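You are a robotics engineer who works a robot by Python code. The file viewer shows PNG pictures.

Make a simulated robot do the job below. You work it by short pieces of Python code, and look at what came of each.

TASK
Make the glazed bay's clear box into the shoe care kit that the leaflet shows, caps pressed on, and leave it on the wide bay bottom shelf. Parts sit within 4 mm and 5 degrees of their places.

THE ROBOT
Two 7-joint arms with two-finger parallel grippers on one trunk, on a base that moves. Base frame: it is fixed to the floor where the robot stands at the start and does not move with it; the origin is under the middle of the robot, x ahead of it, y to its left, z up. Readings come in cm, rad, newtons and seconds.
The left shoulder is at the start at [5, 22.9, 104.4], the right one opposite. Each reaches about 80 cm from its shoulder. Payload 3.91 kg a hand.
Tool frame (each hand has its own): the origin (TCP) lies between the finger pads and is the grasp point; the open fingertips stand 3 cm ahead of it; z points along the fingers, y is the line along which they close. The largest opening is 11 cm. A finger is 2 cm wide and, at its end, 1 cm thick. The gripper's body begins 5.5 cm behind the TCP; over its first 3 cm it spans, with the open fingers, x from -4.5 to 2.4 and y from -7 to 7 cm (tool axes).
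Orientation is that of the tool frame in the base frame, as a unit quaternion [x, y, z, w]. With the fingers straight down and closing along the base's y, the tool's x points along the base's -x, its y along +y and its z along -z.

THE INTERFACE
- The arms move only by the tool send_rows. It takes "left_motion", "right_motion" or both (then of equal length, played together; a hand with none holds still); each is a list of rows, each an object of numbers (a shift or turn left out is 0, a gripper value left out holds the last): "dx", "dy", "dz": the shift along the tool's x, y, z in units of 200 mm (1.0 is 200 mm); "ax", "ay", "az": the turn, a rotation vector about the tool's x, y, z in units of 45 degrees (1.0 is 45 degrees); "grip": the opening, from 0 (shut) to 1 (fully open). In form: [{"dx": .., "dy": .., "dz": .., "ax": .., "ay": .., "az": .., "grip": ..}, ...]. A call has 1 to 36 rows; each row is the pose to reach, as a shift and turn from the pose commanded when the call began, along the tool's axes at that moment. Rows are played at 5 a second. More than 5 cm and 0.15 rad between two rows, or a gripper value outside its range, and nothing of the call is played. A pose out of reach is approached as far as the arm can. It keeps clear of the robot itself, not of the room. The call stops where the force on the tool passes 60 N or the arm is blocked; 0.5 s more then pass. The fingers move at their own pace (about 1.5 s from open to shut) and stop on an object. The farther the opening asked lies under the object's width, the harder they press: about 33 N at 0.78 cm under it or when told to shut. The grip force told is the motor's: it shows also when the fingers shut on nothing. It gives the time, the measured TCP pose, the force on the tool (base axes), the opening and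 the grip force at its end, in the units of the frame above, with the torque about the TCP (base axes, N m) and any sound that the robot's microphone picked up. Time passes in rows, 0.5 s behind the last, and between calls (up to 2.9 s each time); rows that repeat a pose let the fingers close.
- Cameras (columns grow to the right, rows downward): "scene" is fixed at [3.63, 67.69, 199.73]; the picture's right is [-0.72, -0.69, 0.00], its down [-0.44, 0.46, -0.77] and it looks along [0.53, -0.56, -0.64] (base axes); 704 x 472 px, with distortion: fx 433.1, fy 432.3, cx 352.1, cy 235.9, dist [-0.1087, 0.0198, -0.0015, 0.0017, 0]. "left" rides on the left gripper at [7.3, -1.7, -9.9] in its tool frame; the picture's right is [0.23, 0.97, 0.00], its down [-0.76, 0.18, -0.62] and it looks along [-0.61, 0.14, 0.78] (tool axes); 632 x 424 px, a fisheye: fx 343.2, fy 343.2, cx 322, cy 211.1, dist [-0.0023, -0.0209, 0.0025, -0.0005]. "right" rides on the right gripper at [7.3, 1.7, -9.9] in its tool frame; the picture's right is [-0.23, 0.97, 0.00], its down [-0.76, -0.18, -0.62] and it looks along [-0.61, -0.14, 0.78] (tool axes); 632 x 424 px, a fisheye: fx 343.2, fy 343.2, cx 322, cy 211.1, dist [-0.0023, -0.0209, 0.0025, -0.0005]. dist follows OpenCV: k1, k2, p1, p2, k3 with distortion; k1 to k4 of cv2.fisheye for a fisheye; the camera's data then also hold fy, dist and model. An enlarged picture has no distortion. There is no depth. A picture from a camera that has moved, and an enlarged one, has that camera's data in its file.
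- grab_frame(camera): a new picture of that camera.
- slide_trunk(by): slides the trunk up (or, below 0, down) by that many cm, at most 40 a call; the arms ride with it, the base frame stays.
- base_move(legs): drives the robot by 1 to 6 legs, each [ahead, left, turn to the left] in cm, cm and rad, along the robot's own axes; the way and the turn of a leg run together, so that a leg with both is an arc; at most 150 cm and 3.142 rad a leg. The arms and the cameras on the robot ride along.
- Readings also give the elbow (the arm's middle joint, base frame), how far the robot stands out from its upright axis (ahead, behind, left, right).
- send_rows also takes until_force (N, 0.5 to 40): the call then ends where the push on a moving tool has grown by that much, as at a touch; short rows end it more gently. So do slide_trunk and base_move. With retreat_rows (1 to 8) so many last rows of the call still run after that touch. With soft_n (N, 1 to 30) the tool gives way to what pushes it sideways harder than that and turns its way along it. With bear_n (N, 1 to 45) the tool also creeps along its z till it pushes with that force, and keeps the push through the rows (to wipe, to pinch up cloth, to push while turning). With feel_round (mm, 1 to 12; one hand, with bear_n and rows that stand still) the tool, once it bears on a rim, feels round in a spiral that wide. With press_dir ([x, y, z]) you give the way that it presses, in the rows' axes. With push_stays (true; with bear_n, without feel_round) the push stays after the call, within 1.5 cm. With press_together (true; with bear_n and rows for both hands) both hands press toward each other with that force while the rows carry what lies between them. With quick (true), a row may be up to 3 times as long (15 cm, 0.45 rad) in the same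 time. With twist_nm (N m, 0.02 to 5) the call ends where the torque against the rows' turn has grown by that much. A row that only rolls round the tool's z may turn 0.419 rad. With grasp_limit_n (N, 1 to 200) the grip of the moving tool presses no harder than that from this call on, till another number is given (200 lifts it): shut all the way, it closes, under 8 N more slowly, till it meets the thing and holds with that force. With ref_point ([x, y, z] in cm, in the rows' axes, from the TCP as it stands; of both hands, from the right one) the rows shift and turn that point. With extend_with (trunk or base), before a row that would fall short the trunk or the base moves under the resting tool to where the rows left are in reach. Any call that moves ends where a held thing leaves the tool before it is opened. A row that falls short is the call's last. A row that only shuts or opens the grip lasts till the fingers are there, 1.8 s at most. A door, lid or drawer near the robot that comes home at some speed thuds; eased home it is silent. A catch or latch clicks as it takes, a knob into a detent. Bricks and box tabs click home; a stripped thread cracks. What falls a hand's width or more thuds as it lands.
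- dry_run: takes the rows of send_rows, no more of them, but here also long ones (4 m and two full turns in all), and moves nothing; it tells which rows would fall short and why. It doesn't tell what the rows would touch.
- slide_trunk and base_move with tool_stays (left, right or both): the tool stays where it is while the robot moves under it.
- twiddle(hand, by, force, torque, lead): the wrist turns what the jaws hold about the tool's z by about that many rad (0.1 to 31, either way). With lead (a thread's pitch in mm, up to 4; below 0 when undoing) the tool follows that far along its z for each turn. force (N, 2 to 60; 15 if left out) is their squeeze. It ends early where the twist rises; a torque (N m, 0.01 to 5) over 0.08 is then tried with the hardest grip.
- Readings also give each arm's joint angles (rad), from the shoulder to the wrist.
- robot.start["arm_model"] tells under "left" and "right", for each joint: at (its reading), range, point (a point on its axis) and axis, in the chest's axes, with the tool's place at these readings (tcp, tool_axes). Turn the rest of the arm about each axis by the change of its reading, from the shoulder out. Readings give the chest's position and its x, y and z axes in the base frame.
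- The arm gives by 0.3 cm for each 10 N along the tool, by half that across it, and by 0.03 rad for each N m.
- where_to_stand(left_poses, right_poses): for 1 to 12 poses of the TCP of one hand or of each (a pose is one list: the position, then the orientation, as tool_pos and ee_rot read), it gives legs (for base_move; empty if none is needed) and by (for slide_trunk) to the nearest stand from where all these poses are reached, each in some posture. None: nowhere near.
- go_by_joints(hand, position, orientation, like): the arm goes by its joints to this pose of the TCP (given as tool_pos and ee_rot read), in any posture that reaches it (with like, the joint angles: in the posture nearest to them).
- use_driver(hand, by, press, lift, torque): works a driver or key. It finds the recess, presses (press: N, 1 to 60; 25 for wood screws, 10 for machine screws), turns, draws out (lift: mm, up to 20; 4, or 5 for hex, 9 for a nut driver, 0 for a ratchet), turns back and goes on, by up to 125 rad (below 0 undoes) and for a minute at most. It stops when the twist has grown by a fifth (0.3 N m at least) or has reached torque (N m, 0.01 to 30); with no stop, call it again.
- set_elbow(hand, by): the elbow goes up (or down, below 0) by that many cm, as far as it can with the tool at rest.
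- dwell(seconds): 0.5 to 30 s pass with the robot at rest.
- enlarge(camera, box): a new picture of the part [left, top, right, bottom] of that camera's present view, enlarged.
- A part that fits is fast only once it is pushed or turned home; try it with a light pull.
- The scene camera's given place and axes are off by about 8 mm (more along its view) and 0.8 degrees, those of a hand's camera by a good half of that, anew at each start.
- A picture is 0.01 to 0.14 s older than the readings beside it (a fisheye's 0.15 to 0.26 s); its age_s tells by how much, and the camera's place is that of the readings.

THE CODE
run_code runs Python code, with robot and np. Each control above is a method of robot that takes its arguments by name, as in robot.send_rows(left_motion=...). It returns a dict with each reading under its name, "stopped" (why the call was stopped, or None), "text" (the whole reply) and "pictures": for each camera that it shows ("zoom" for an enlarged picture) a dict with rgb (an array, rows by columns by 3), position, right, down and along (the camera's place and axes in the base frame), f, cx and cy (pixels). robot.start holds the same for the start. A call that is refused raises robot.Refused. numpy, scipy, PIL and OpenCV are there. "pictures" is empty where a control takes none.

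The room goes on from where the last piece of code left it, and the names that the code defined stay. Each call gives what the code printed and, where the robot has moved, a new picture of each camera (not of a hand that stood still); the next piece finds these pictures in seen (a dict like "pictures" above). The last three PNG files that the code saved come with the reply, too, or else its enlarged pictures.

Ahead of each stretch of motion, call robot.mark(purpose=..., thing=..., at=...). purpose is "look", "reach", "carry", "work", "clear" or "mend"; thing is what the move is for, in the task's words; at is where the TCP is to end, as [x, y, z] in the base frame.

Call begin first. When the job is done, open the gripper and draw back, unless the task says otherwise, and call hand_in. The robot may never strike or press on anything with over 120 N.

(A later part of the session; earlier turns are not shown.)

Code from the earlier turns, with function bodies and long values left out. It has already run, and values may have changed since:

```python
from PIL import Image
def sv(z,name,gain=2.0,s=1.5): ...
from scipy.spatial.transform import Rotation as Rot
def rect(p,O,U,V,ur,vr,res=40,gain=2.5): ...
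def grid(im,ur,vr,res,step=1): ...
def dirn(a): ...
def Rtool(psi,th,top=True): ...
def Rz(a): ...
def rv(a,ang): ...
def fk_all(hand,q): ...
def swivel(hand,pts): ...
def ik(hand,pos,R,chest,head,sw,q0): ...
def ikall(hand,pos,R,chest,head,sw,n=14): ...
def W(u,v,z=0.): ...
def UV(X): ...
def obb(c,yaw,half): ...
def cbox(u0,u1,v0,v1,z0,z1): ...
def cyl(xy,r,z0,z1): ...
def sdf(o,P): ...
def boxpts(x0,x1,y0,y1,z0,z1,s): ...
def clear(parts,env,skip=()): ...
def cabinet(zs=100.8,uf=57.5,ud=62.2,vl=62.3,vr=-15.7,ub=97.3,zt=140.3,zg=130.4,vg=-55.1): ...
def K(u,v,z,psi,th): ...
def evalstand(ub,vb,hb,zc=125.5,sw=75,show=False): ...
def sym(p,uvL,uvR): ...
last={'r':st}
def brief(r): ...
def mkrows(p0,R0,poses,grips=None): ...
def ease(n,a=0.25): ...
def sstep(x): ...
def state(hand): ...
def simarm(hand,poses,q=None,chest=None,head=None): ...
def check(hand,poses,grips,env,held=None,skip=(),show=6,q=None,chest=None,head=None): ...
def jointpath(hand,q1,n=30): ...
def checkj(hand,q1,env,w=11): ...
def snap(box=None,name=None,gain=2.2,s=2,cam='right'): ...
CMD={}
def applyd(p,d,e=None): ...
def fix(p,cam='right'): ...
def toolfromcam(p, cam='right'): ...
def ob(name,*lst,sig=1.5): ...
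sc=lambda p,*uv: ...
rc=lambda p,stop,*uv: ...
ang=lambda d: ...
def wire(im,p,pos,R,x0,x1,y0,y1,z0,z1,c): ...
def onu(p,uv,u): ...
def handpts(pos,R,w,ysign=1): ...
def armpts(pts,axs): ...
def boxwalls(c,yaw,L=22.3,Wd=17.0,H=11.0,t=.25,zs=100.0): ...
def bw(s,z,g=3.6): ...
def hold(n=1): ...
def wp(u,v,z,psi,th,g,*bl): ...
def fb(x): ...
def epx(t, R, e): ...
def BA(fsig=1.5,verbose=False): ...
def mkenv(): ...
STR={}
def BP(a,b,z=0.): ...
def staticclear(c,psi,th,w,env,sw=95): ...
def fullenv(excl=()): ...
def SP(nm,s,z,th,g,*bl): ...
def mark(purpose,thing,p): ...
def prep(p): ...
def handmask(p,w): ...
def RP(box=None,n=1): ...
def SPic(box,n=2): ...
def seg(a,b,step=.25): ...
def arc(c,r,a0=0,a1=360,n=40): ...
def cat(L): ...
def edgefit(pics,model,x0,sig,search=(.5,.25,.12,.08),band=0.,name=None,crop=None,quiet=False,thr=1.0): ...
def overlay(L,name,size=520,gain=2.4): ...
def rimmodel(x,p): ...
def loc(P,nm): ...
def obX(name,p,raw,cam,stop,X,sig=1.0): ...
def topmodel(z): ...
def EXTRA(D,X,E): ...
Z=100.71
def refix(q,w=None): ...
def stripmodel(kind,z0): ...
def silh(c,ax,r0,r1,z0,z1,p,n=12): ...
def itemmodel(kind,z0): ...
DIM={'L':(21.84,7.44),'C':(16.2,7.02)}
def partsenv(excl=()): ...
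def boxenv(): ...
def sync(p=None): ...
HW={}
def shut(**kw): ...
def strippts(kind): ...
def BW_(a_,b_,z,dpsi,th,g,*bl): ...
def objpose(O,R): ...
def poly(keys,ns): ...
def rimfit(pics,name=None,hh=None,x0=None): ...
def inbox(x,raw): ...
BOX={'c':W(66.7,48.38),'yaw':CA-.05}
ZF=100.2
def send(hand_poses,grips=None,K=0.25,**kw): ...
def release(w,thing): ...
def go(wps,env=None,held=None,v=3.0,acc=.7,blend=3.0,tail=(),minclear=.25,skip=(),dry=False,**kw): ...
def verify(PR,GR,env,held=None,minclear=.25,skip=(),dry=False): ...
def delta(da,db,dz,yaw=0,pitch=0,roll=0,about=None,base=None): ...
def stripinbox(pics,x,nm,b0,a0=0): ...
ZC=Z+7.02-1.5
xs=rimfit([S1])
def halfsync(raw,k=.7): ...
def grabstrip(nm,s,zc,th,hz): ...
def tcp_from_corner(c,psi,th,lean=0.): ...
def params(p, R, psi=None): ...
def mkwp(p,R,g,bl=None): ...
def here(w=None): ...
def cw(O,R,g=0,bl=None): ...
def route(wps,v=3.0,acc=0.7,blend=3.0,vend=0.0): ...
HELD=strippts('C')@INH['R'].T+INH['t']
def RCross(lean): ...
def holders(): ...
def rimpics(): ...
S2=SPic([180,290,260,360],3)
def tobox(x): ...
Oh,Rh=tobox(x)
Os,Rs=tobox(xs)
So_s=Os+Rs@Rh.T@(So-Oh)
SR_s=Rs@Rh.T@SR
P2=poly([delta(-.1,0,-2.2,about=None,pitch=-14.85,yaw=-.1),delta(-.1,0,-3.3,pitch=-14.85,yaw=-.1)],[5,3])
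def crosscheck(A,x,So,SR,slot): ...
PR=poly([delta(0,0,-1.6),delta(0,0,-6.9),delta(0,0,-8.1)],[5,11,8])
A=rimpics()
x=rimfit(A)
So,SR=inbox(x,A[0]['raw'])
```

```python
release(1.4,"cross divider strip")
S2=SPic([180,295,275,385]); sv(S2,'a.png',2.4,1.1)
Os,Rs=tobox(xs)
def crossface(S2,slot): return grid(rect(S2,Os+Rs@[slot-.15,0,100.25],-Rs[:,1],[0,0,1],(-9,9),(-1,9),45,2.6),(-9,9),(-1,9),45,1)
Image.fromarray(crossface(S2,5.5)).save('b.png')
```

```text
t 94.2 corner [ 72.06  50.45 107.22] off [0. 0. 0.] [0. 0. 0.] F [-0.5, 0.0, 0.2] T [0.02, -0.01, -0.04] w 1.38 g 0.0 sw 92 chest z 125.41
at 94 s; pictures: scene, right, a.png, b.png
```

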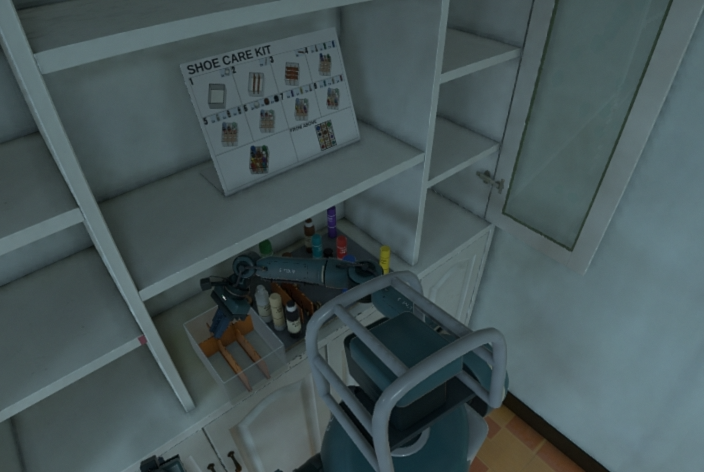

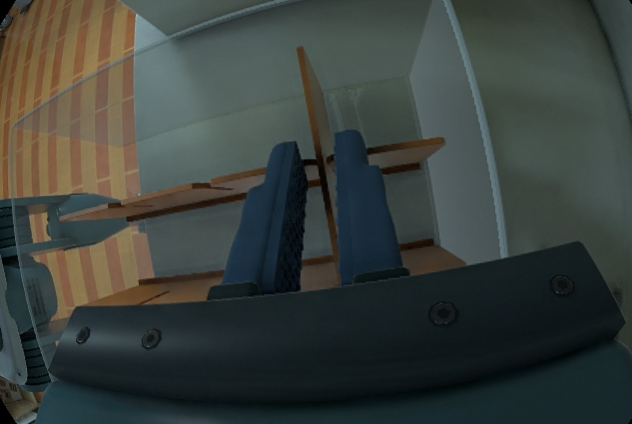

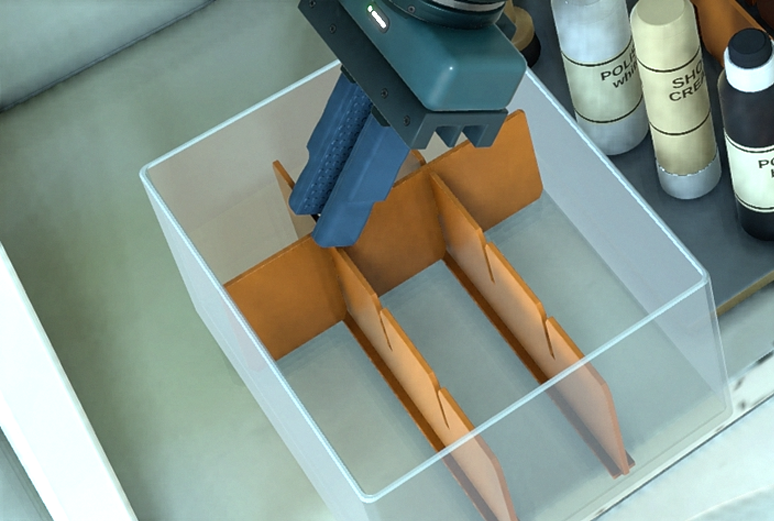

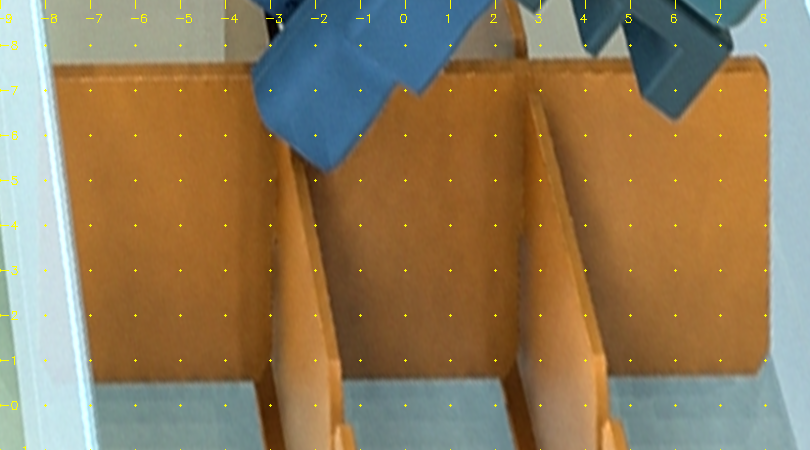

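```python
DIM['C']=(16.2,7.02); STR['C3']=(BP(5.5,0),BOX['yaw']+90,ZF+.42)
c0=here(1.4); g=SP('C2',.7,ZC,38,1.6)
wps=[c0,[*c0[:2],113.0,c0[3],38,1.4,2.5],wp(71,45,116.2,70,41,1.7,4),wp(71,28,116.2,10,41,1.7,4),SP('C2',.3,111.0,38,1.7)]
mark("reach","second cross divider strip",tcp_from_corner(g[:3],g[3],g[4])[0])
go(wps,fullenv(),v=3.3,skip=[('finger','L1')])
B1=RP([200,0,420,220]); S1=SPic([175,285,295,395]); S2=SPic([195,305,280,395],3); sv(S2,'b.png',2.4,1.1)
xs=rimfit([S1]); stripinbox([S2],xs,'L1',2.78); stripinbox([S2],xs,'L2',-2.73)
c,a=STR['C2']; print('pic-cmd',UV(toolfromcam(B1['raw'])[0]-CMD['right'][0]))
Image.fromarray(grid(rect(B1,[c[0],c[1],Z+7.02],dirn(a),dirn(a+90),(0,10),(-1,4.5),60,2.4),(0,10),(-1,4.5),60,.5)).save('a.png')
go([here(),SP('C2',.65,ZC+2.3,38,1.6),g],fullenv(),v=1.6,acc=.5,dry=True);
```

```text
plan n 22 err 0.00 sw 120 jmin 0.36@3 [(0.4, 'finger', 'C3', 0), (1.94, 'finger', 'white2', 11), (2.25, 'finger', 'cream0', 13), (2.27, 'body', 'wB', 0), (2.28, 'wrist', 'upper', 12), (2.49, 'body', 'wR', 0)]
t 99.0 corner [ 72.84  24.67 110.89] off [ 0.03  0.   -0.11] [0.1 0.1 0.1] F [-0.7, -0.3, 0.7] T [0.01, 0.03, -0.01] w 1.62 g 0.1 sw 119 chest z 125.4
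box [66.77 48.23] yaw -0.05 rim z 110.95
L1 in box [-0.15  2.8 ] yaw -0.23
L2 in box [-0.06 -2.74] yaw 0.19
pic-cmd [ 0.084 -0.02  -0.099]
plan n 7 err 0.00 sw 120 jmin 0.35@3 [(0.65, 'finger', 'C2', 3), (0.92, 'body', 'black2', 6), (1.18, 'body', 'black1', 6), (1.31, 'finger', 'C1', 6), (1.42, 'body', 'cream0', 4), (1.61, 'body', 'black0', 6)]
at 99 s; pictures: scene, right, b.png, a.png
```

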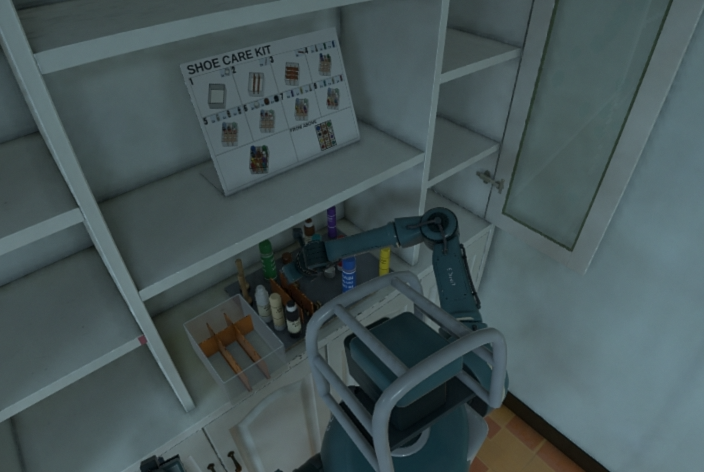

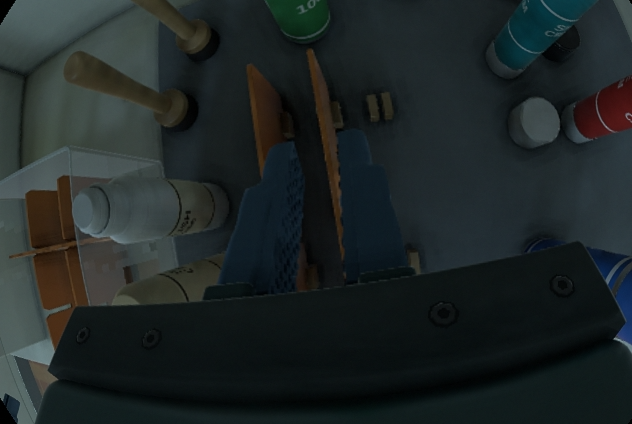

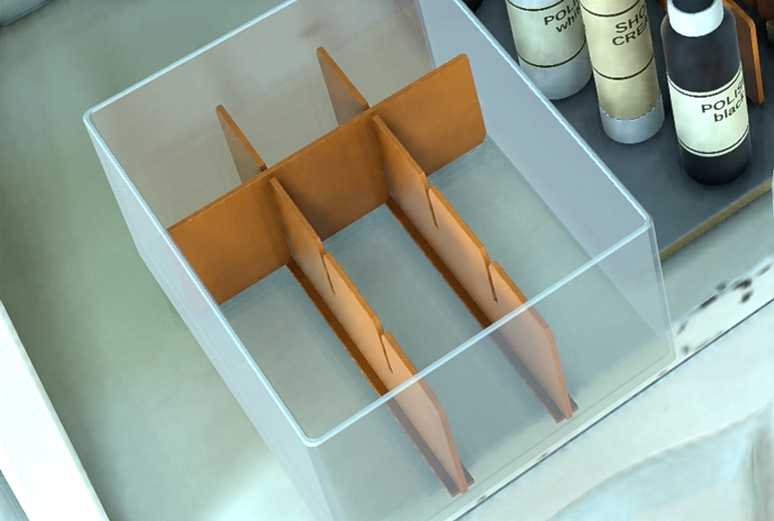

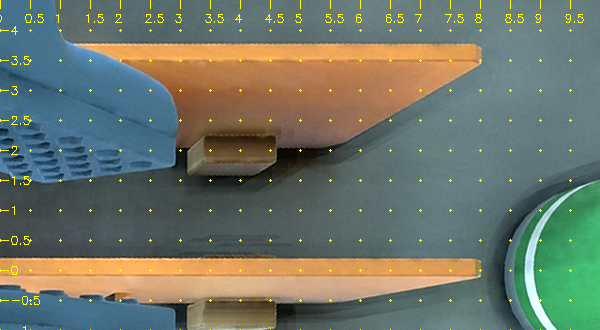

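```python
STR['C2']=(STR['C2'][0]+.04*dirn(STR['C2'][1]+90),STR['C2'][1])
G1,G2,pt,Rt=grabstrip('C2',.7,ZC,38,7.02)
```

```text
plan n 7 err 0.00 sw 120 jmin 0.35@3 [(0.65, 'finger', 'C2', 3), (0.9, 'body', 'black2', 6), (1.17, 'body', 'black1', 6), (1.27, 'finger', 'C1', 6), (1.38, 'body', 'cream0', 4), (1.6, 'body', 'black0', 6)]
t 101.2 corner [ 73.3   24.74 106.11] off [ 0.09  0.03 -0.12] [0.1 0.1 0.1] F [-0.9, 0.2, 0.2] T [0.02, -0.03, -0.01] w 0.17 g 32.9 sw 118 chest z 125.37
pic-read [ 0.07 -0.03  0.1 ] pic-cmd [ 0.14 -0.    0.01] [-0.02 -0.13  0.12]
at 101 s; pictures: scene, right, a.png
```

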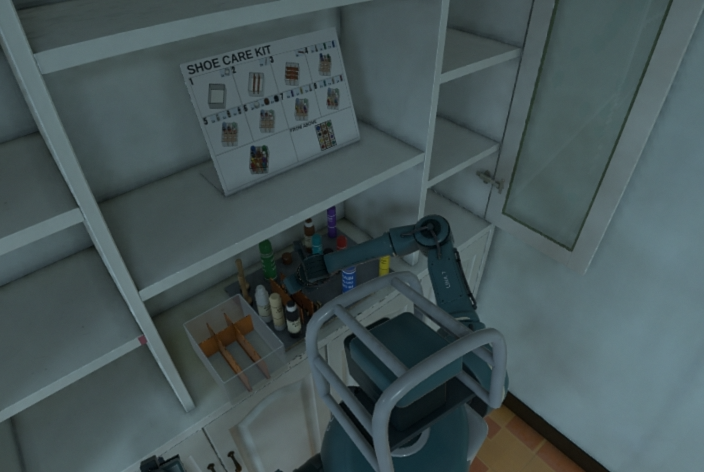

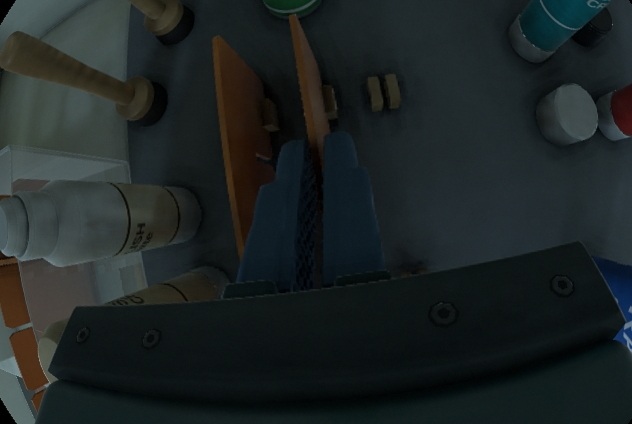

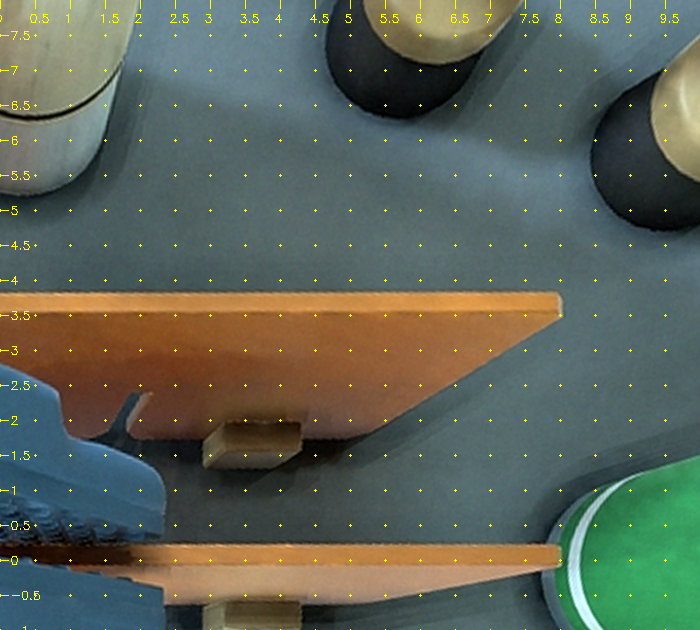

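```python
c,a=STR['C2']; INH={'R':Rt.T@Rz(a),'t':Rt.T@(np.array([c[0],c[1],Z+.05])+.1*dirn(a)-pt)}; INH['t'][1]=0; HELD=strippts('C')@INH['R'].T+INH['t']
c0=here(0)
wps=[c0,[*c0[:2],c0[2]+4.0,c0[3],c0[4],0,1.5],wp(64,24,117,0,38,0,4),wp(56.5,25,121.4,12,38,0,4),wp(55.5,38,121.4,55,38,0,5),cw(BP(-8,0,112.6),RCross(-10),0,4),cw(BP(-.1,0,111.5),RCross(-12))]
mark("carry","second cross divider strip",objpose(BP(0,0,100.65),RCross(0))[0])
go(wps,fullenv(('C2',)),HELD,skip=[('held','mat'),('held','shelf')],v=3.4)
A=rimpics(); x=rimfit(A); So,SR=inbox(x,A[0]['raw'])
def faceinscene(x,So,SR,box):
    Oh,Rh=tobox(x); Os,Rs=tobox(xs); So_s=Os+Rs@Rh.T@(So-Oh); SR_s=Rs@Rh.T@SR
    Image.fromarray(grid(rect(SPic(box),So_s+SR_s[:,1]*.15,-SR_s[:,0],SR_s[:,2],(-10,9),(-2,5),50,2.6),(-10,9),(-2,5),50,1)).save('a.png')
faceinscene(x,So,SR,[185,300,270,370])
```

```text
plan n 30 err 0.00 sw 100 jmin 0.29@4 [(0.52, 'held', 'wL', 29), (0.52, 'held', 'wR', 29), (0.99, 'body', 'black2', 0), (1.27, 'body', 'black1', 0), (1.37, 'body', 'cream0', 0), (1.68, 'held', 'black2', 13)]
t 107.5 corner [ 65.32  49.07 116.78] off [-0.15 -0.09 -0.05] [ 0.3  0.1 -0.4] F [0.7, 1.5, -0.4] T [-0.02, 0.0, -0.02] w 0.16 g 32.7 sw 98 chest z 125.42
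box [66.79 48.61] yaw -0.10 rim z 111.04
held in box (rim=111) [ -0.2   -0.19 111.52] yaw 89.81 pitch 0.31 roll -11.83 pic-read [0.15 0.08 0.11]
at 108 s; pictures: scene, right, a.png
```

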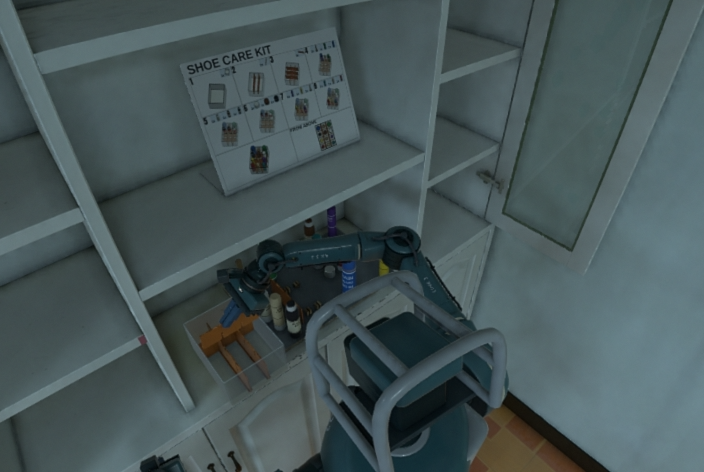

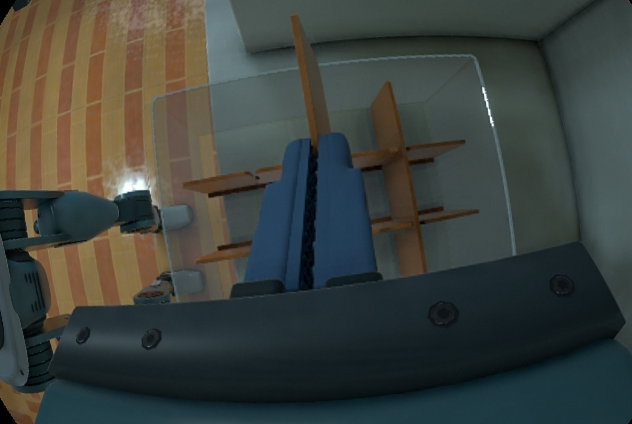

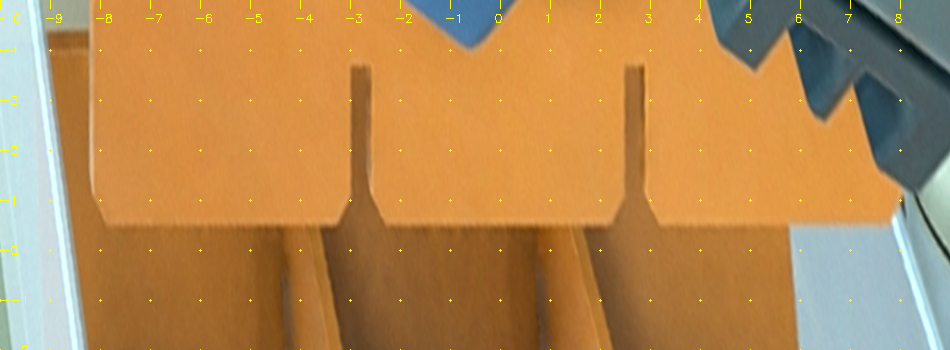

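```python
PR=poly([delta(0,.15,-.15),delta(0,.15,-2.2,pitch=-11.9,yaw=.1),delta(0,.15,-3.3,pitch=-11.9,yaw=.1)],[1,5,3])
r=send(PR,until_force=4)
A=rimpics(); x=rimfit(A); So,SR=inbox(x,A[0]['raw']); crosscheck(A,x,So,SR,0)
```

```text
t 109.7 corner [ 66.48  49.26 113.54] off [-0.08  0.   -0.09] [-0.3 -0.2  0.2] F [0.3, -0.3, -0.3] T [-0.01, 0.02, -0.01] w 0.16 g 33.0 sw 96 chest z 125.5
box [66.42 48.45] yaw -0.05 rim z 110.82
held in box (rim=111) [  0.02   0.05 108.31] yaw 90.29 pitch -0.05 roll -0.30 pic-read [-0.07  0.    0.04]
at 110 s; pictures: scene, right, a.png
```

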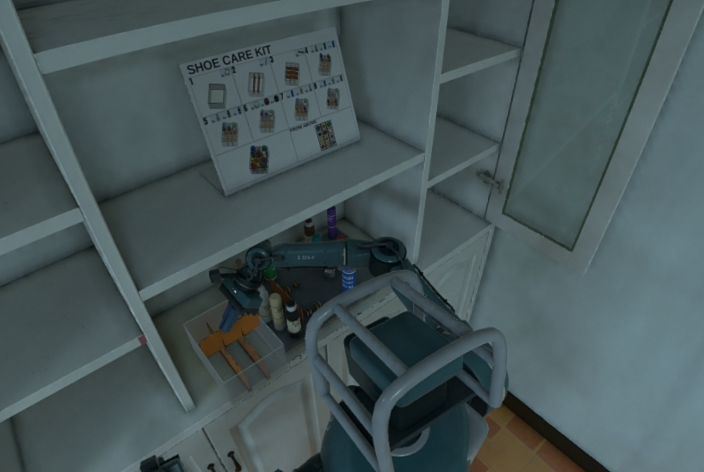

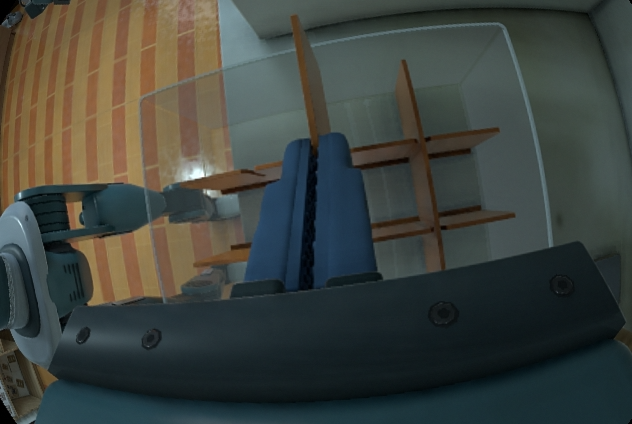

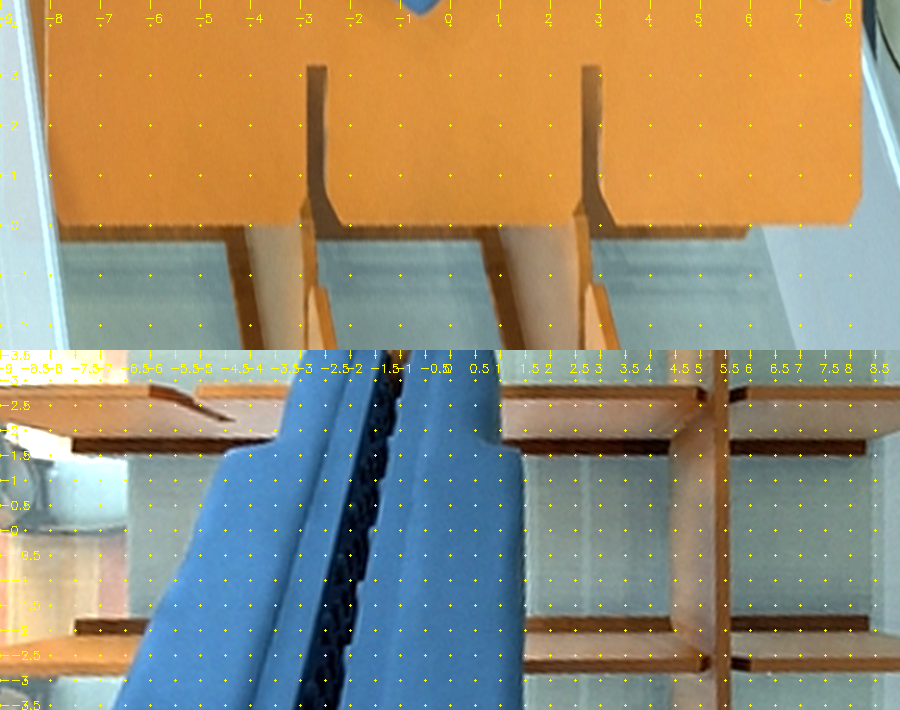

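```python
PR=poly([delta(-.05,0,-1.6,yaw=-.1),delta(-.05,0,-7.0,yaw=-.1),delta(-.05,0,-8.1,yaw=-.1)],[5,11,8])
r=send(PR,until_force=5)
A=rimpics(); x=rimfit(A); So,SR=inbox(x,A[0]['raw'])
Image.fromarray(crossface(SPic([185,300,280,390]),-.08)).save('b.png')
```

```text
t 115.0 corner [ 66.62  49.23 106.18] off [ 0.12 -0.03  0.67] [-0.1 -0.2  0.2] F [-0.3, 0.3, 0.3] T [-0.02, 0.0, -0.04] w 0.16 g 32.9 sw 95 chest z 125.49
  >> stopped in row 24 (right hand): the force on the tool changed by as much as was asked; the commanded pose now lies on the row's line, as far along as the tool got
box [66.48 48.24] yaw -0.05 rim z 111.04
held in box (rim=111) [  0.07   0.28 100.58] yaw 90.30 pitch -0.04 roll -0.38 pic-read [-0.1   0.06 -0.12]
at 115 s; pictures: scene, right, b.png
```

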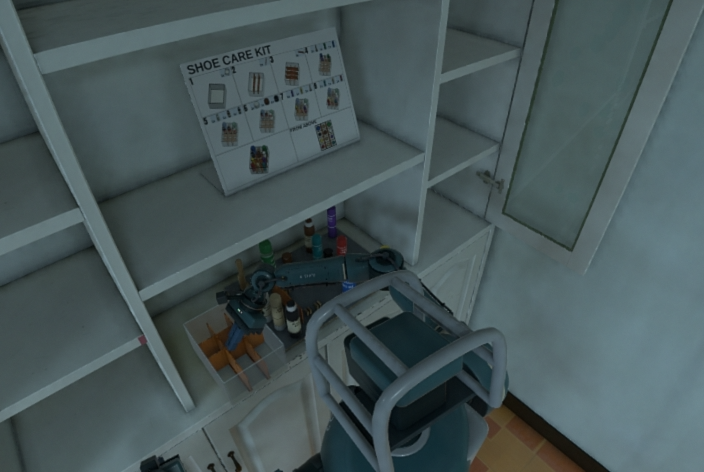

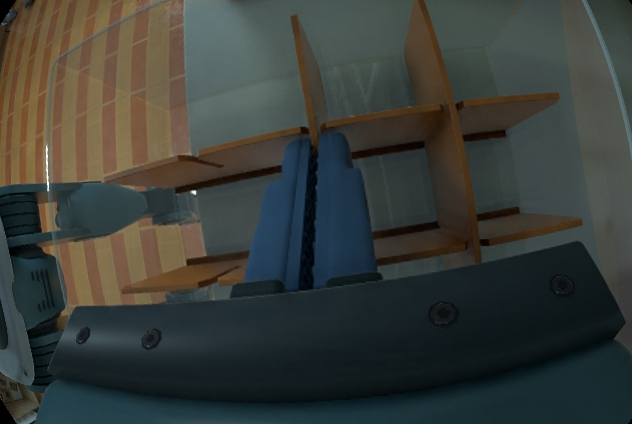

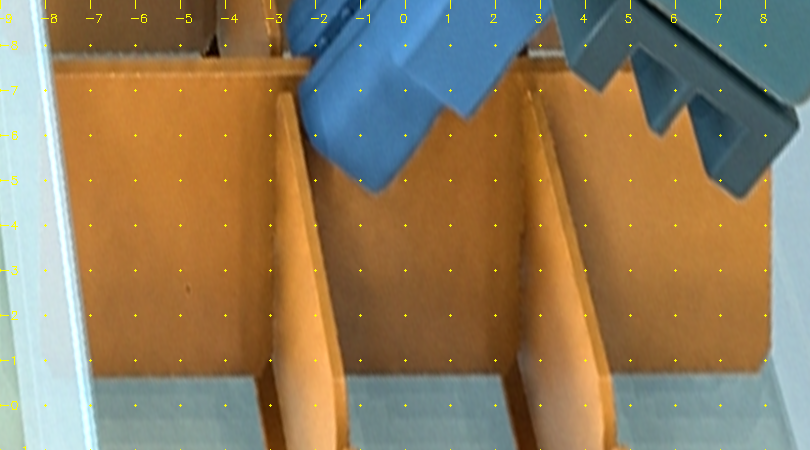

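```python
release(1.4,"second cross divider strip"); STR['C2']=(BP(-.05,0),BOX['yaw']+90,ZF+.42)
ZC1=Z+7.02-1.3; g=SP('C1',-1,ZC1,0,1.6)
c0=here(1.4)
wps1=[c0,[*c0[:2],113.0,c0[3],38,1.4,2.5],wp(67,45,116.2,70,40,1.7,4),wp(68,29,116.2,15,38,1.7,3),wp(70.5,27.5,112.6,0,22,1.7,3),SP('C1',-1,110.5,0,1.7)]
PR1,GR1=go(wps1,fullenv(),v=3.3,dry=True)
sim=simarm('right',PR1); q=sim[-1][0]
def trial(PRx,q,env,held):
    L=last['r']; keep=(L['right_joint angles'],CMD['right']); L['right_joint angles']=list(q); CMD['right']=PRx[0]
    try: s=verify(PRx,[.3]*len(PRx),env,held,dry=True,skip=[('held','mat'),('held','shelf'),('held','L1'),('held','L2'),('held','wL'),('held','wR')])
    finally: L['right_joint angles'],CMD['right']=keep
    return s[-1][0]
pg=tcp_from_corner(g[:3],g[3],0); c,a=STR['C1']
INH={'R':pg[1].T@Rz(a),'t':pg[1].T@(np.array([c[0],c[1],Z])-pg[0])}; HELD=strippts('C')@INH['R'].T+INH['t']
w2=[g,[*g[:2],ZC1+2.6,g[3],0,0,1.2],wp(66,25.5,110.5,0,0,0,3),wp(54,25.5,111.5,0,0,0,3),wp(52,28,118.2,45,0,0,4),wp(52.5,40,118.2,85,0,0,4,-8),cw(BP(-5.55,0,111.5),RCross(-16))]
P,_=route(w2,v=3.4); q=trial(P,q,fullenv(('C1',)),HELD)
for zz,ln in((110,-13),(108.3,-8),(107.6,-6),(107,-3),(106.3,0),(104,0),(100.7,0)):
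    print(zz,ln,end=' '); q=trial([objpose(BP(-5.55,0,zz),RCross(ln))],q,fullenv(('C1',)),HELD)
```

```text
t 115.5 corner [ 66.62  49.23 106.17] off [ 0.    0.   -0.01] [0. 0. 0.] F [0.4, -1.0, -0.5] T [-0.01, -0.02, -0.01] w 1.37 g 0.0 sw 95 chest z 125.5
plan n 25 err 0.00 sw 117 jmin 0.45@3 [(0.21, 'finger', 'L1', 0), (0.5, 'finger', 'C2', 0), (0.85, 'body', 'wR', 0), (1.51, 'fore', 'upper', 20), (1.76, 'wrist', 'upper', 17), (1.91, 'finger', 'L2', 0)]
plan n 30 err 0.00 sw 118 jmin 0.46@2 [(0.69, 'held', 'black0', 14), (1.01, 'body', 'white2', 0), (1.15, 'held', 'wF', 24), (1.16, 'held', 'black1', 14), (1.31, 'body', 'cream0', 0), (1.46, 'held', 'black2', 14)]
110 -13 plan n 1 err 0.00 sw 116 jmin 0.45@2 [(2.37, 'wrist', 'upper', 0), (3.62, 'fore', 'upper', 0), (4.02, 'flange', 'upper', 0), (5.05, 'held', 'wF', 0), (5.73, 'held', 'C2', 0)]
108.3 -8 plan n 1 err 0.00 sw 114 jmin 0.43@2 [(1.37, 'wrist', 'upper', 0), (2.3, 'fore', 'upper', 0), (2.7, 'flange', 'upper', 0), (4.59, 'finger', 'wF', 0), (4.99, 'held', 'wF', 0), (5.25, 'held', 'C2', 0)]
107.6 -6 plan n 1 err 0.00 sw 114 jmin 0.42@2 [(1.27, 'wrist', 'upper', 0), (2.12, 'fore', 'upper', 0), (2.52, 'flange', 'upper', 0), (4.4, 'finger', 'wF', 0), (5.03, 'held', 'wF', 0), (5.2, 'held', 'C2', 0)]
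107 -3 plan n 1 err 0.00 sw 113 jmin 0.40@2 [(1.77, 'wrist', 'upper', 0), (1.9, 'fore', 'upper', 0), (2.3, 'flange', 'upper', 0), (4.44, 'finger', 'wF', 0), (5.2, 'held', 'C2', 0), (5.2, 'held', 'wF', 0)]
106.3 0 plan n 1 err 0.00 sw 112 jmin 0.38@2 [(2.24, 'fore', 'upper', 0), (2.58, 'wrist', 'upper', 0), (2.69, 'flange', 'upper', 0), (4.53, 'finger', 'wF', 0), (4.66, 'finger', 'L2', 0), (4.68, 'finger', 'L1', 0)]
104 0 plan n 1 err 0.00 sw 112 jmin 0.39@2 [(2.63, 'finger', 'L2', 0), (2.66, 'finger', 'L1', 0), (4.16, 'finger', 'wF', 0), (4.36, 'fore', 'upper', 0), (4.69, 'finger', 'C2', 0), (4.88, 'wrist', 'upper', 0)]
100.7 0 plan n 1 err 0.00 sw 112 jmin 0.38@2 [(1.6, 'finger', 'L2', 0), (1.66, 'finger', 'L1', 0), (3.91, 'finger', 'wF', 0), (3.92, 'body', 'wF', 0), (3.99, 'finger', 'C2', 0), (5.2, 'held', 'C2', 0)]
at 116 s; pictures: scene, right
```

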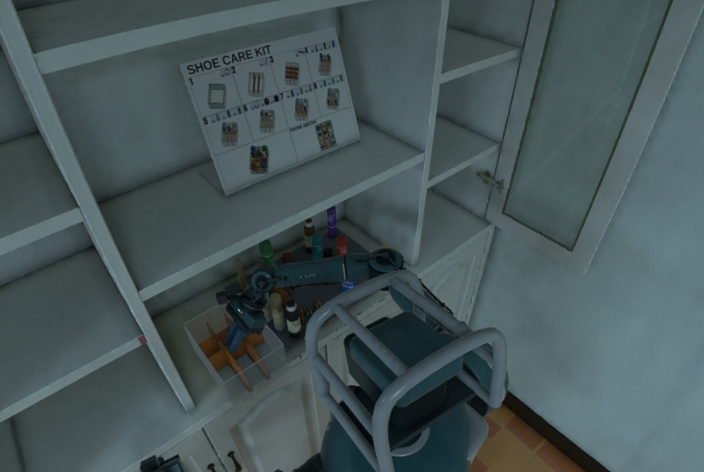

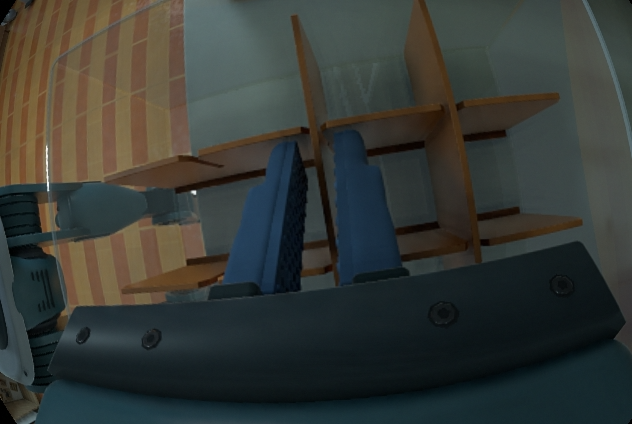

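```python
mark("reach","third cross divider strip",pg[0]); send(PR1,GR1)
B1=RP([200,0,420,260]); S1=SPic([175,285,295,395]); S2=SPic([195,305,280,395],3)
xs=rimfit([S1]); stripinbox([S2],xs,'L1',2.78); stripinbox([S2],xs,'L2',-2.73)
c,a=STR['C1']; print('pic-cmd',UV(toolfromcam(B1['raw'])[0]-CMD['right'][0]))
Image.fromarray(grid(rect(B1,[c[0],c[1],Z+7.02],dirn(a),dirn(a+90),(-2,10),(-1.5,1.5),70,2.4),(-2,10),(-1.5,1.5),70,.5)).save('a.png')
```

```text
t 120.9 corner [ 71.33  28.29 110.08] off [-0.16  0.02 -0.43] [ 0.3  0.4 -0.2] F [-1.0, -0.2, -0.6] T [-0.01, -0.02, -0.03] w 1.71 g 0.1 sw 115 chest z 125.6
box [66.78 48.22] yaw -0.04 rim z 110.93
L1 in box [-0.16  2.76] yaw -0.07
L2 in box [-0.11 -2.74] yaw 0.17
pic-cmd [-0.104 -0.078 -0.211]
at 121 s; pictures: scene, right, a.png
```

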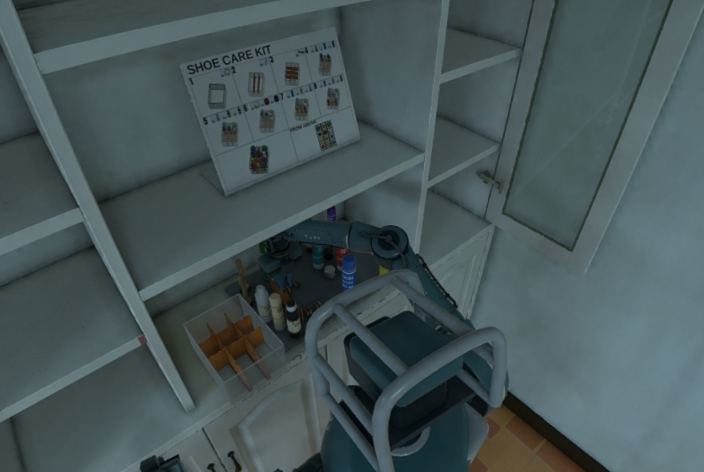

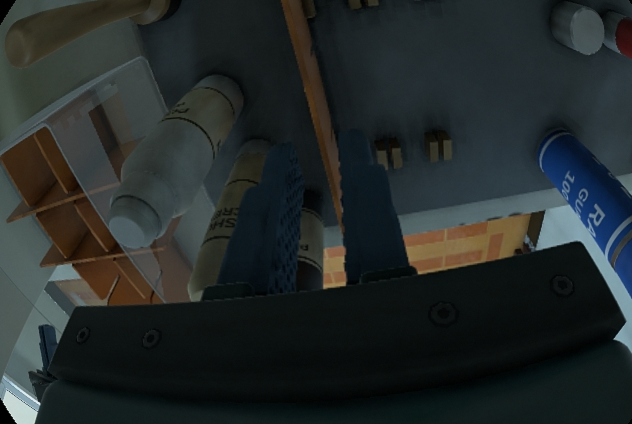

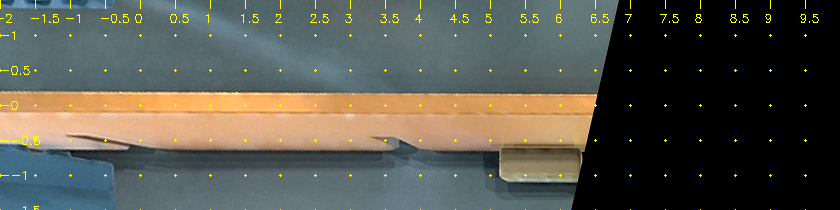

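```python
halfsync(B1['raw'],1.0); STR['C1']=(STR['C1'][0]+.03*dirn(a+90),a)
go([here(),SP('C1',-1,ZC1+2.0,0,1.6),SP('C1',-1,ZC1,0,1.6)],fullenv(),v=1.4,acc=.5,tail=[0.0]); HW['w']=last['r']['right_width']
G2=RP([100,0,480,60]); pt,Rt=toolfromcam(G2['raw']); c,a=STR['C1']
print('pic-cmd',UV(pt-CMD['right'][0]).round(2),np.degrees(Rot.from_matrix(Rt@CMD['right'][1].T).as_rotvec()).round(2))
Image.fromarray(grid(rect(G2,[c[0],c[1],Z+7.02],dirn(a),dirn(a+90),(-1,10),(-1.5,1.5),70,2.4),(-1,10),(-1.5,1.5),70,.5)).save('a.png')
```

```text
plan n 7 err 0.00 sw 115 jmin 0.53@6 [(0.65, 'finger', 'C1', 3), (0.67, 'body', 'white2', 6), (0.99, 'body', 'cream0', 6), (1.62, 'body', 'white1', 6), (2.77, 'finger', 'white0', 4), (2.8, 'finger', 'cream0', 5)]
t 122.9 corner [ 71.53  28.34 106.5 ] off [0.03 0.05 0.07] [ 0.   0.2 -0.2] F [0.7, 0.5, 0.4] T [0.03, 0.01, -0.02] w 0.17 g 32.3 sw 116 chest z 125.59
pic-cmd [-0.03  0.18  0.03] [-0.12 -0.07 -0.19]
at 123 s; pictures: scene, right, a.png
```

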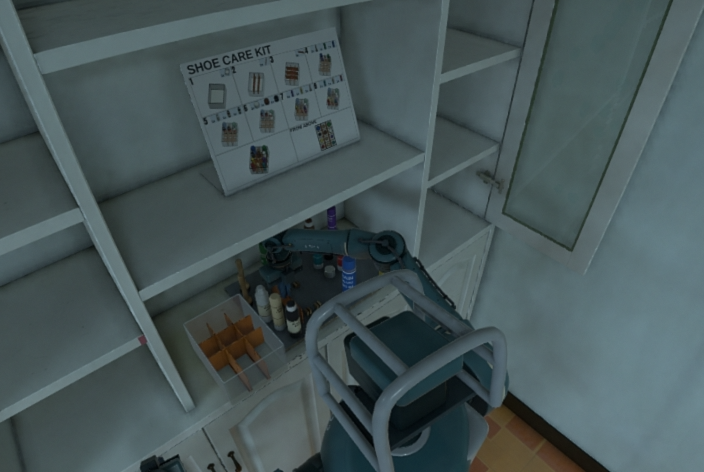

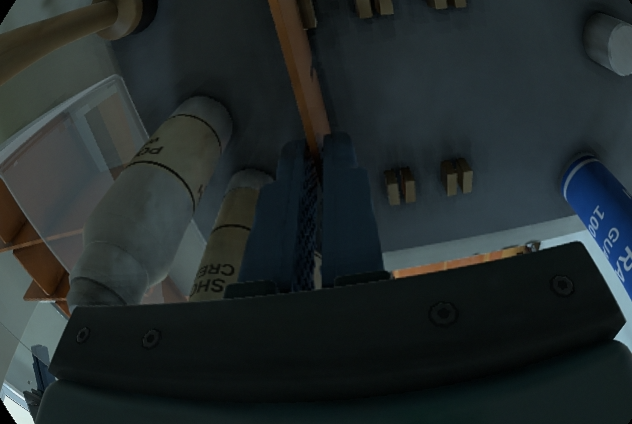

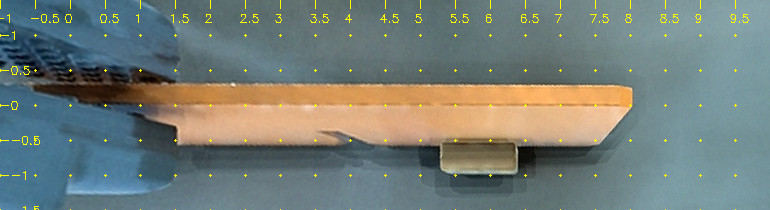

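```python
INH={'R':Rt.T@Rz(a),'t':Rt.T@(np.array([c[0],c[1],Z])-.02*dirn(a)-pt)}; INH['t'][1]=0; HELD=strippts('C')@INH['R'].T+INH['t']
c0=here(0)
wps=[c0,[*c0[:2],ZC1+2.7,c0[3],0,0,1.2],wp(66,25.2,110.5,0,0,0,3),wp(53.5,25,111.5,0,0,0,3),wp(51.3,27.5,118.4,45,0,0,4),wp(52,40,118.4,85,0,0,4,-6),cw(BP(-5.6,0,111.5),RCross(-14))]
mark("carry","third cross divider strip",objpose(BP(-5.5,0,100.65),RCross(0))[0])
go(wps,fullenv(('C1',)),HELD,skip=[('held','mat'),('held','shelf')],v=3.4)
A=rimpics(); x=rimfit(A); So,SR=inbox(x,A[0]['raw']); faceinscene(x,So,SR,[195,315,280,385])
```

```text
plan n 31 err 0.00 sw 115 jmin 0.46@2 [(0.49, 'held', 'wR', 29), (0.51, 'held', 'wL', 30), (0.85, 'body', 'white2', 0), (1.17, 'body', 'cream0', 0), (1.19, 'held', 'wF', 25), (1.46, 'held', 'black0', 14)]
t 129.4 corner [ 59.75  47.56 117.16] off [0.08 0.18 0.08] [ 0.   0.4 -0.2] F [0.4, 0.4, -0.7] T [0.0, -0.01, 0.0] w 0.16 g 32.6 sw 116 chest z 125.43
box [66.7  48.61] yaw 0.04 rim z 110.82
held in box (rim=111) [ -5.71  -0.02 111.62] yaw 89.87 pitch 0.15 roll -13.60 pic-read [-0.14  0.02 -0.13]
at 129 s; pictures: scene, right, a.png
```

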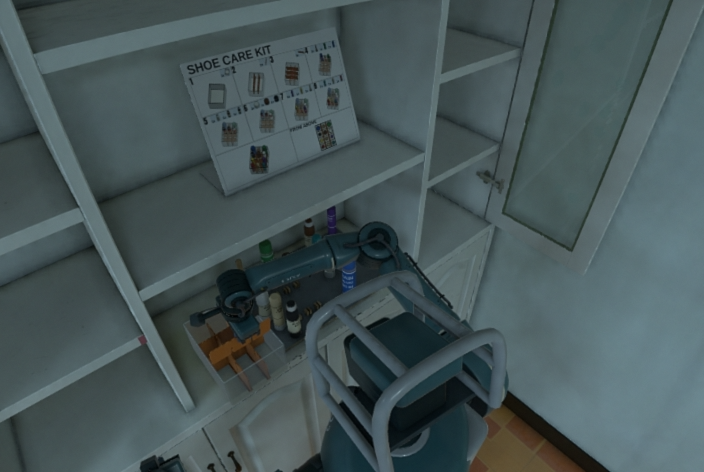

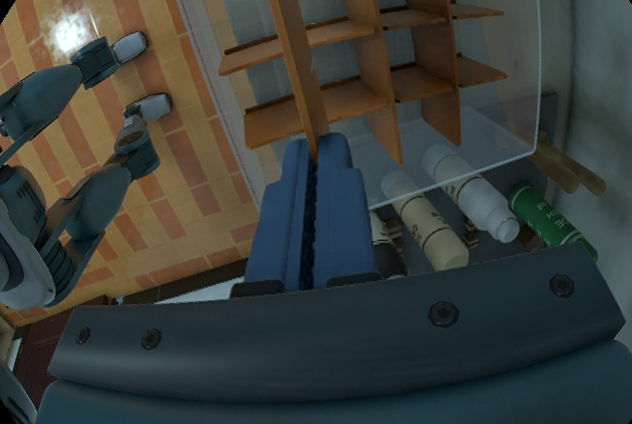

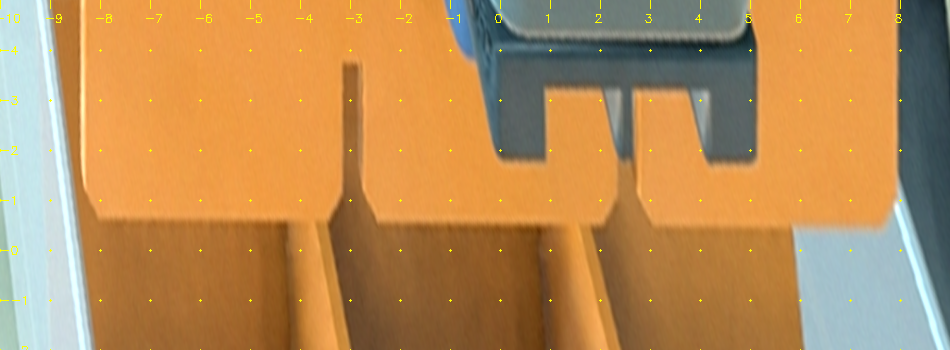

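```python
PR=poly([delta(0,-.08,-.15),delta(0,-.08,-3.3,pitch=-9.8,yaw=.15)],[1,8])
verify(PR,None,fullenv(('C1',)),HELD,skip=[('held','wL'),('held','wR')])
r=send(PR,until_force=4)
A=rimpics(); x=rimfit(A); So,SR=inbox(x,A[0]['raw']); crosscheck(A,x,So,SR,-5.5)
```

```text
plan n 9 err 0.00 sw 111 jmin 0.41@2 [(0.21, 'wrist', 'upper', 7), (0.57, 'held', 'L1', 8), (0.57, 'held', 'L2', 8), (1.06, 'fore', 'upper', 8), (1.46, 'flange', 'upper', 8), (4.94, 'finger', 'wF', 8)]
Traceback (most recent call last):
  File "code81", line 3, in <module>
    verify(PR,None,fullenv(('C1',)),HELD,skip=[('held','wL'),('held','wR')])
    ~~~~~~^^^^^^^^^^^^^^^^^^^^^^^^^^^^^^^^^^^^^^^^^^^^^^^^^^^^^^^^^^^^^^^^^^
  File "code59", line 21, in verify
    if not dry and (err>.1 or len(PR)>36 or (B and B[0][0]<minclear)): raise RuntimeError('plan too tight; nothing moved')
                                                                       ^^^^^^^^^^^^^^^^^^^^^^^^^^^^^^^^^^^^^^^^^^^^^^^^^^^
RuntimeError: plan too tight; nothing moved
at 129 s; pictures: none, as the robot has not moved
```

```python
PR=poly([delta(0,-.08,-.15),delta(0,-.08,-3.35,pitch=-4.8,yaw=.15)],[1,8])
verify(PR,None,fullenv(('C1',)),HELD,skip=[('held','wL'),('held','wR')])
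r=send(PR,until_force=4)
A=rimpics(); x=rimfit(A); So,SR=inbox(x,A[0]['raw']); crosscheck(A,x,So,SR,-5.5)
```

```text
plan n 9 err 0.00 sw 113 jmin 0.44@2 [(0.5, 'held', 'L1', 8), (0.5, 'held', 'L2', 8), (1.85, 'wrist', 'upper', 5), (2.89, 'fore', 'upper', 7), (3.29, 'flange', 'upper', 7), (4.43, 'finger', 'wF', 8)]
t 131.7 corner [ 60.29  47.42 113.99] off [0.11 0.07 0.13] [0.  0.  0.2] F [-0.2, 0.0, -0.4] T [-0.01, -0.03, 0.01] w 0.16 g 33.4 sw 114 chest z 125.43
box [66.48 48.56] yaw 0.13 rim z 110.80
held in box (rim=111) [ -5.34   0.01 108.53] yaw 90.15 pitch 0.08 roll -9.00 pic-read [-0.06  0.13  0.03]
at 132 s; pictures: scene, right, a.png
```

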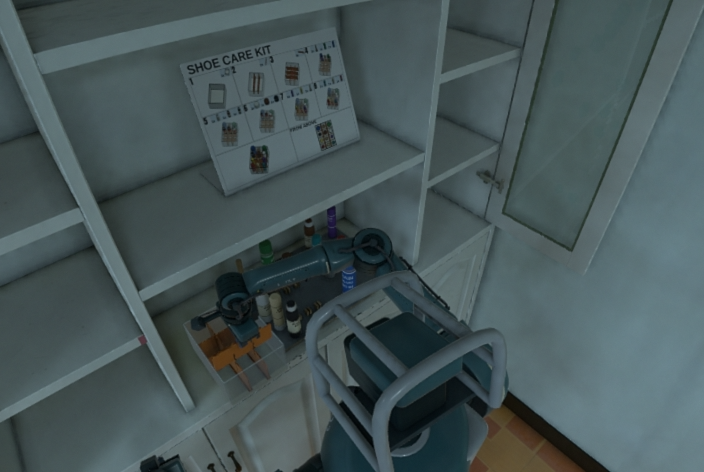

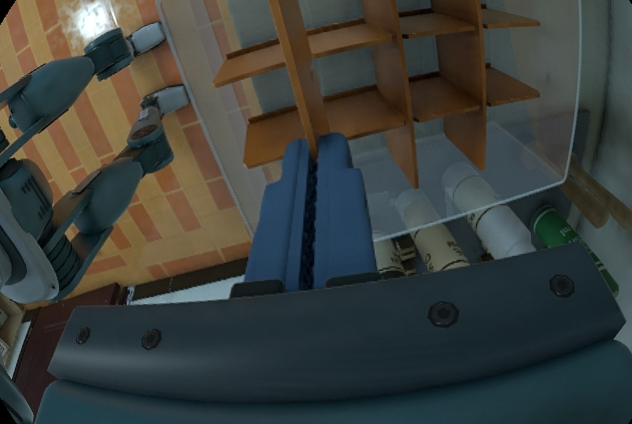

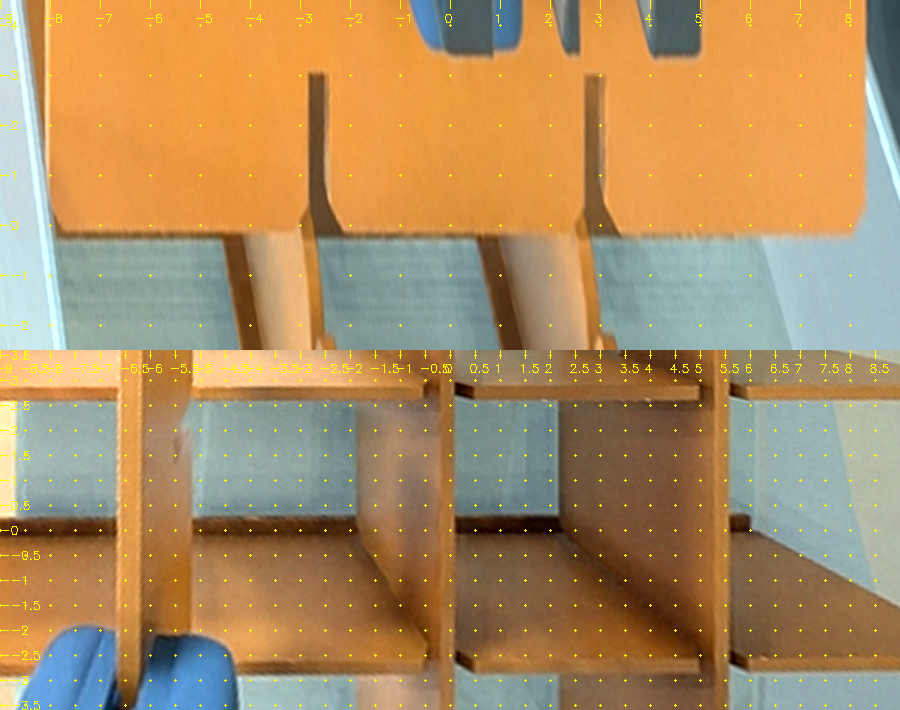

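```python
D_=lambda dz,pit: delta(-.14,.04,dz,pitch=pit)
PR=poly([D_(-.25,-1),D_(-.9,-2.5),D_(-1.5,-5.5),D_(-2.2,-9.0),D_(-7.1,-9.0),D_(-8.3,-9.0)],[2,2,2,3,10,8])
verify(PR,None,fullenv(('C1',)),HELD,skip=[('held',k) for k in('wL','wR','L1','L2','shelf')])
r=send(PR,until_force=5)
A=rimpics(); x=rimfit(A); So,SR=inbox(x,A[0]['raw'])
Image.fromarray(crossface(SPic([195,315,290,400]),-5.58)).save('b.png')
```

```text
plan n 27 err 0.00 sw 110 jmin 0.39@2 [(1.44, 'held', 'mat', 20), (1.62, 'finger', 'L2', 17), (1.64, 'finger', 'L1', 17), (1.69, 'wrist', 'upper', 2), (2.34, 'fore', 'upper', 5), (2.73, 'flange', 'upper', 6)]
t 137.4 corner [ 60.93  47.48 106.33] off [-0.05  0.05  0.68] [ 0.4 -0.2 -0.1] F [0.0, 0.3, 0.5] T [0.0, 0.0, 0.01] w 0.16 g 32.8 sw 111 chest z 125.39
  >> stopped in row 26 (right hand): the force on the tool changed by as much as was asked; the commanded pose now lies on the row's line, as far along as the tool got
box [66.65 48.29] yaw -0.02 rim z 110.85
held in box (rim=111) [ -5.59   0.22 100.72] yaw 90.21 pitch 0.34 roll -0.21 pic-read [ 0.1   0.   -0.01]
at 137 s; pictures: scene, right, b.png
```

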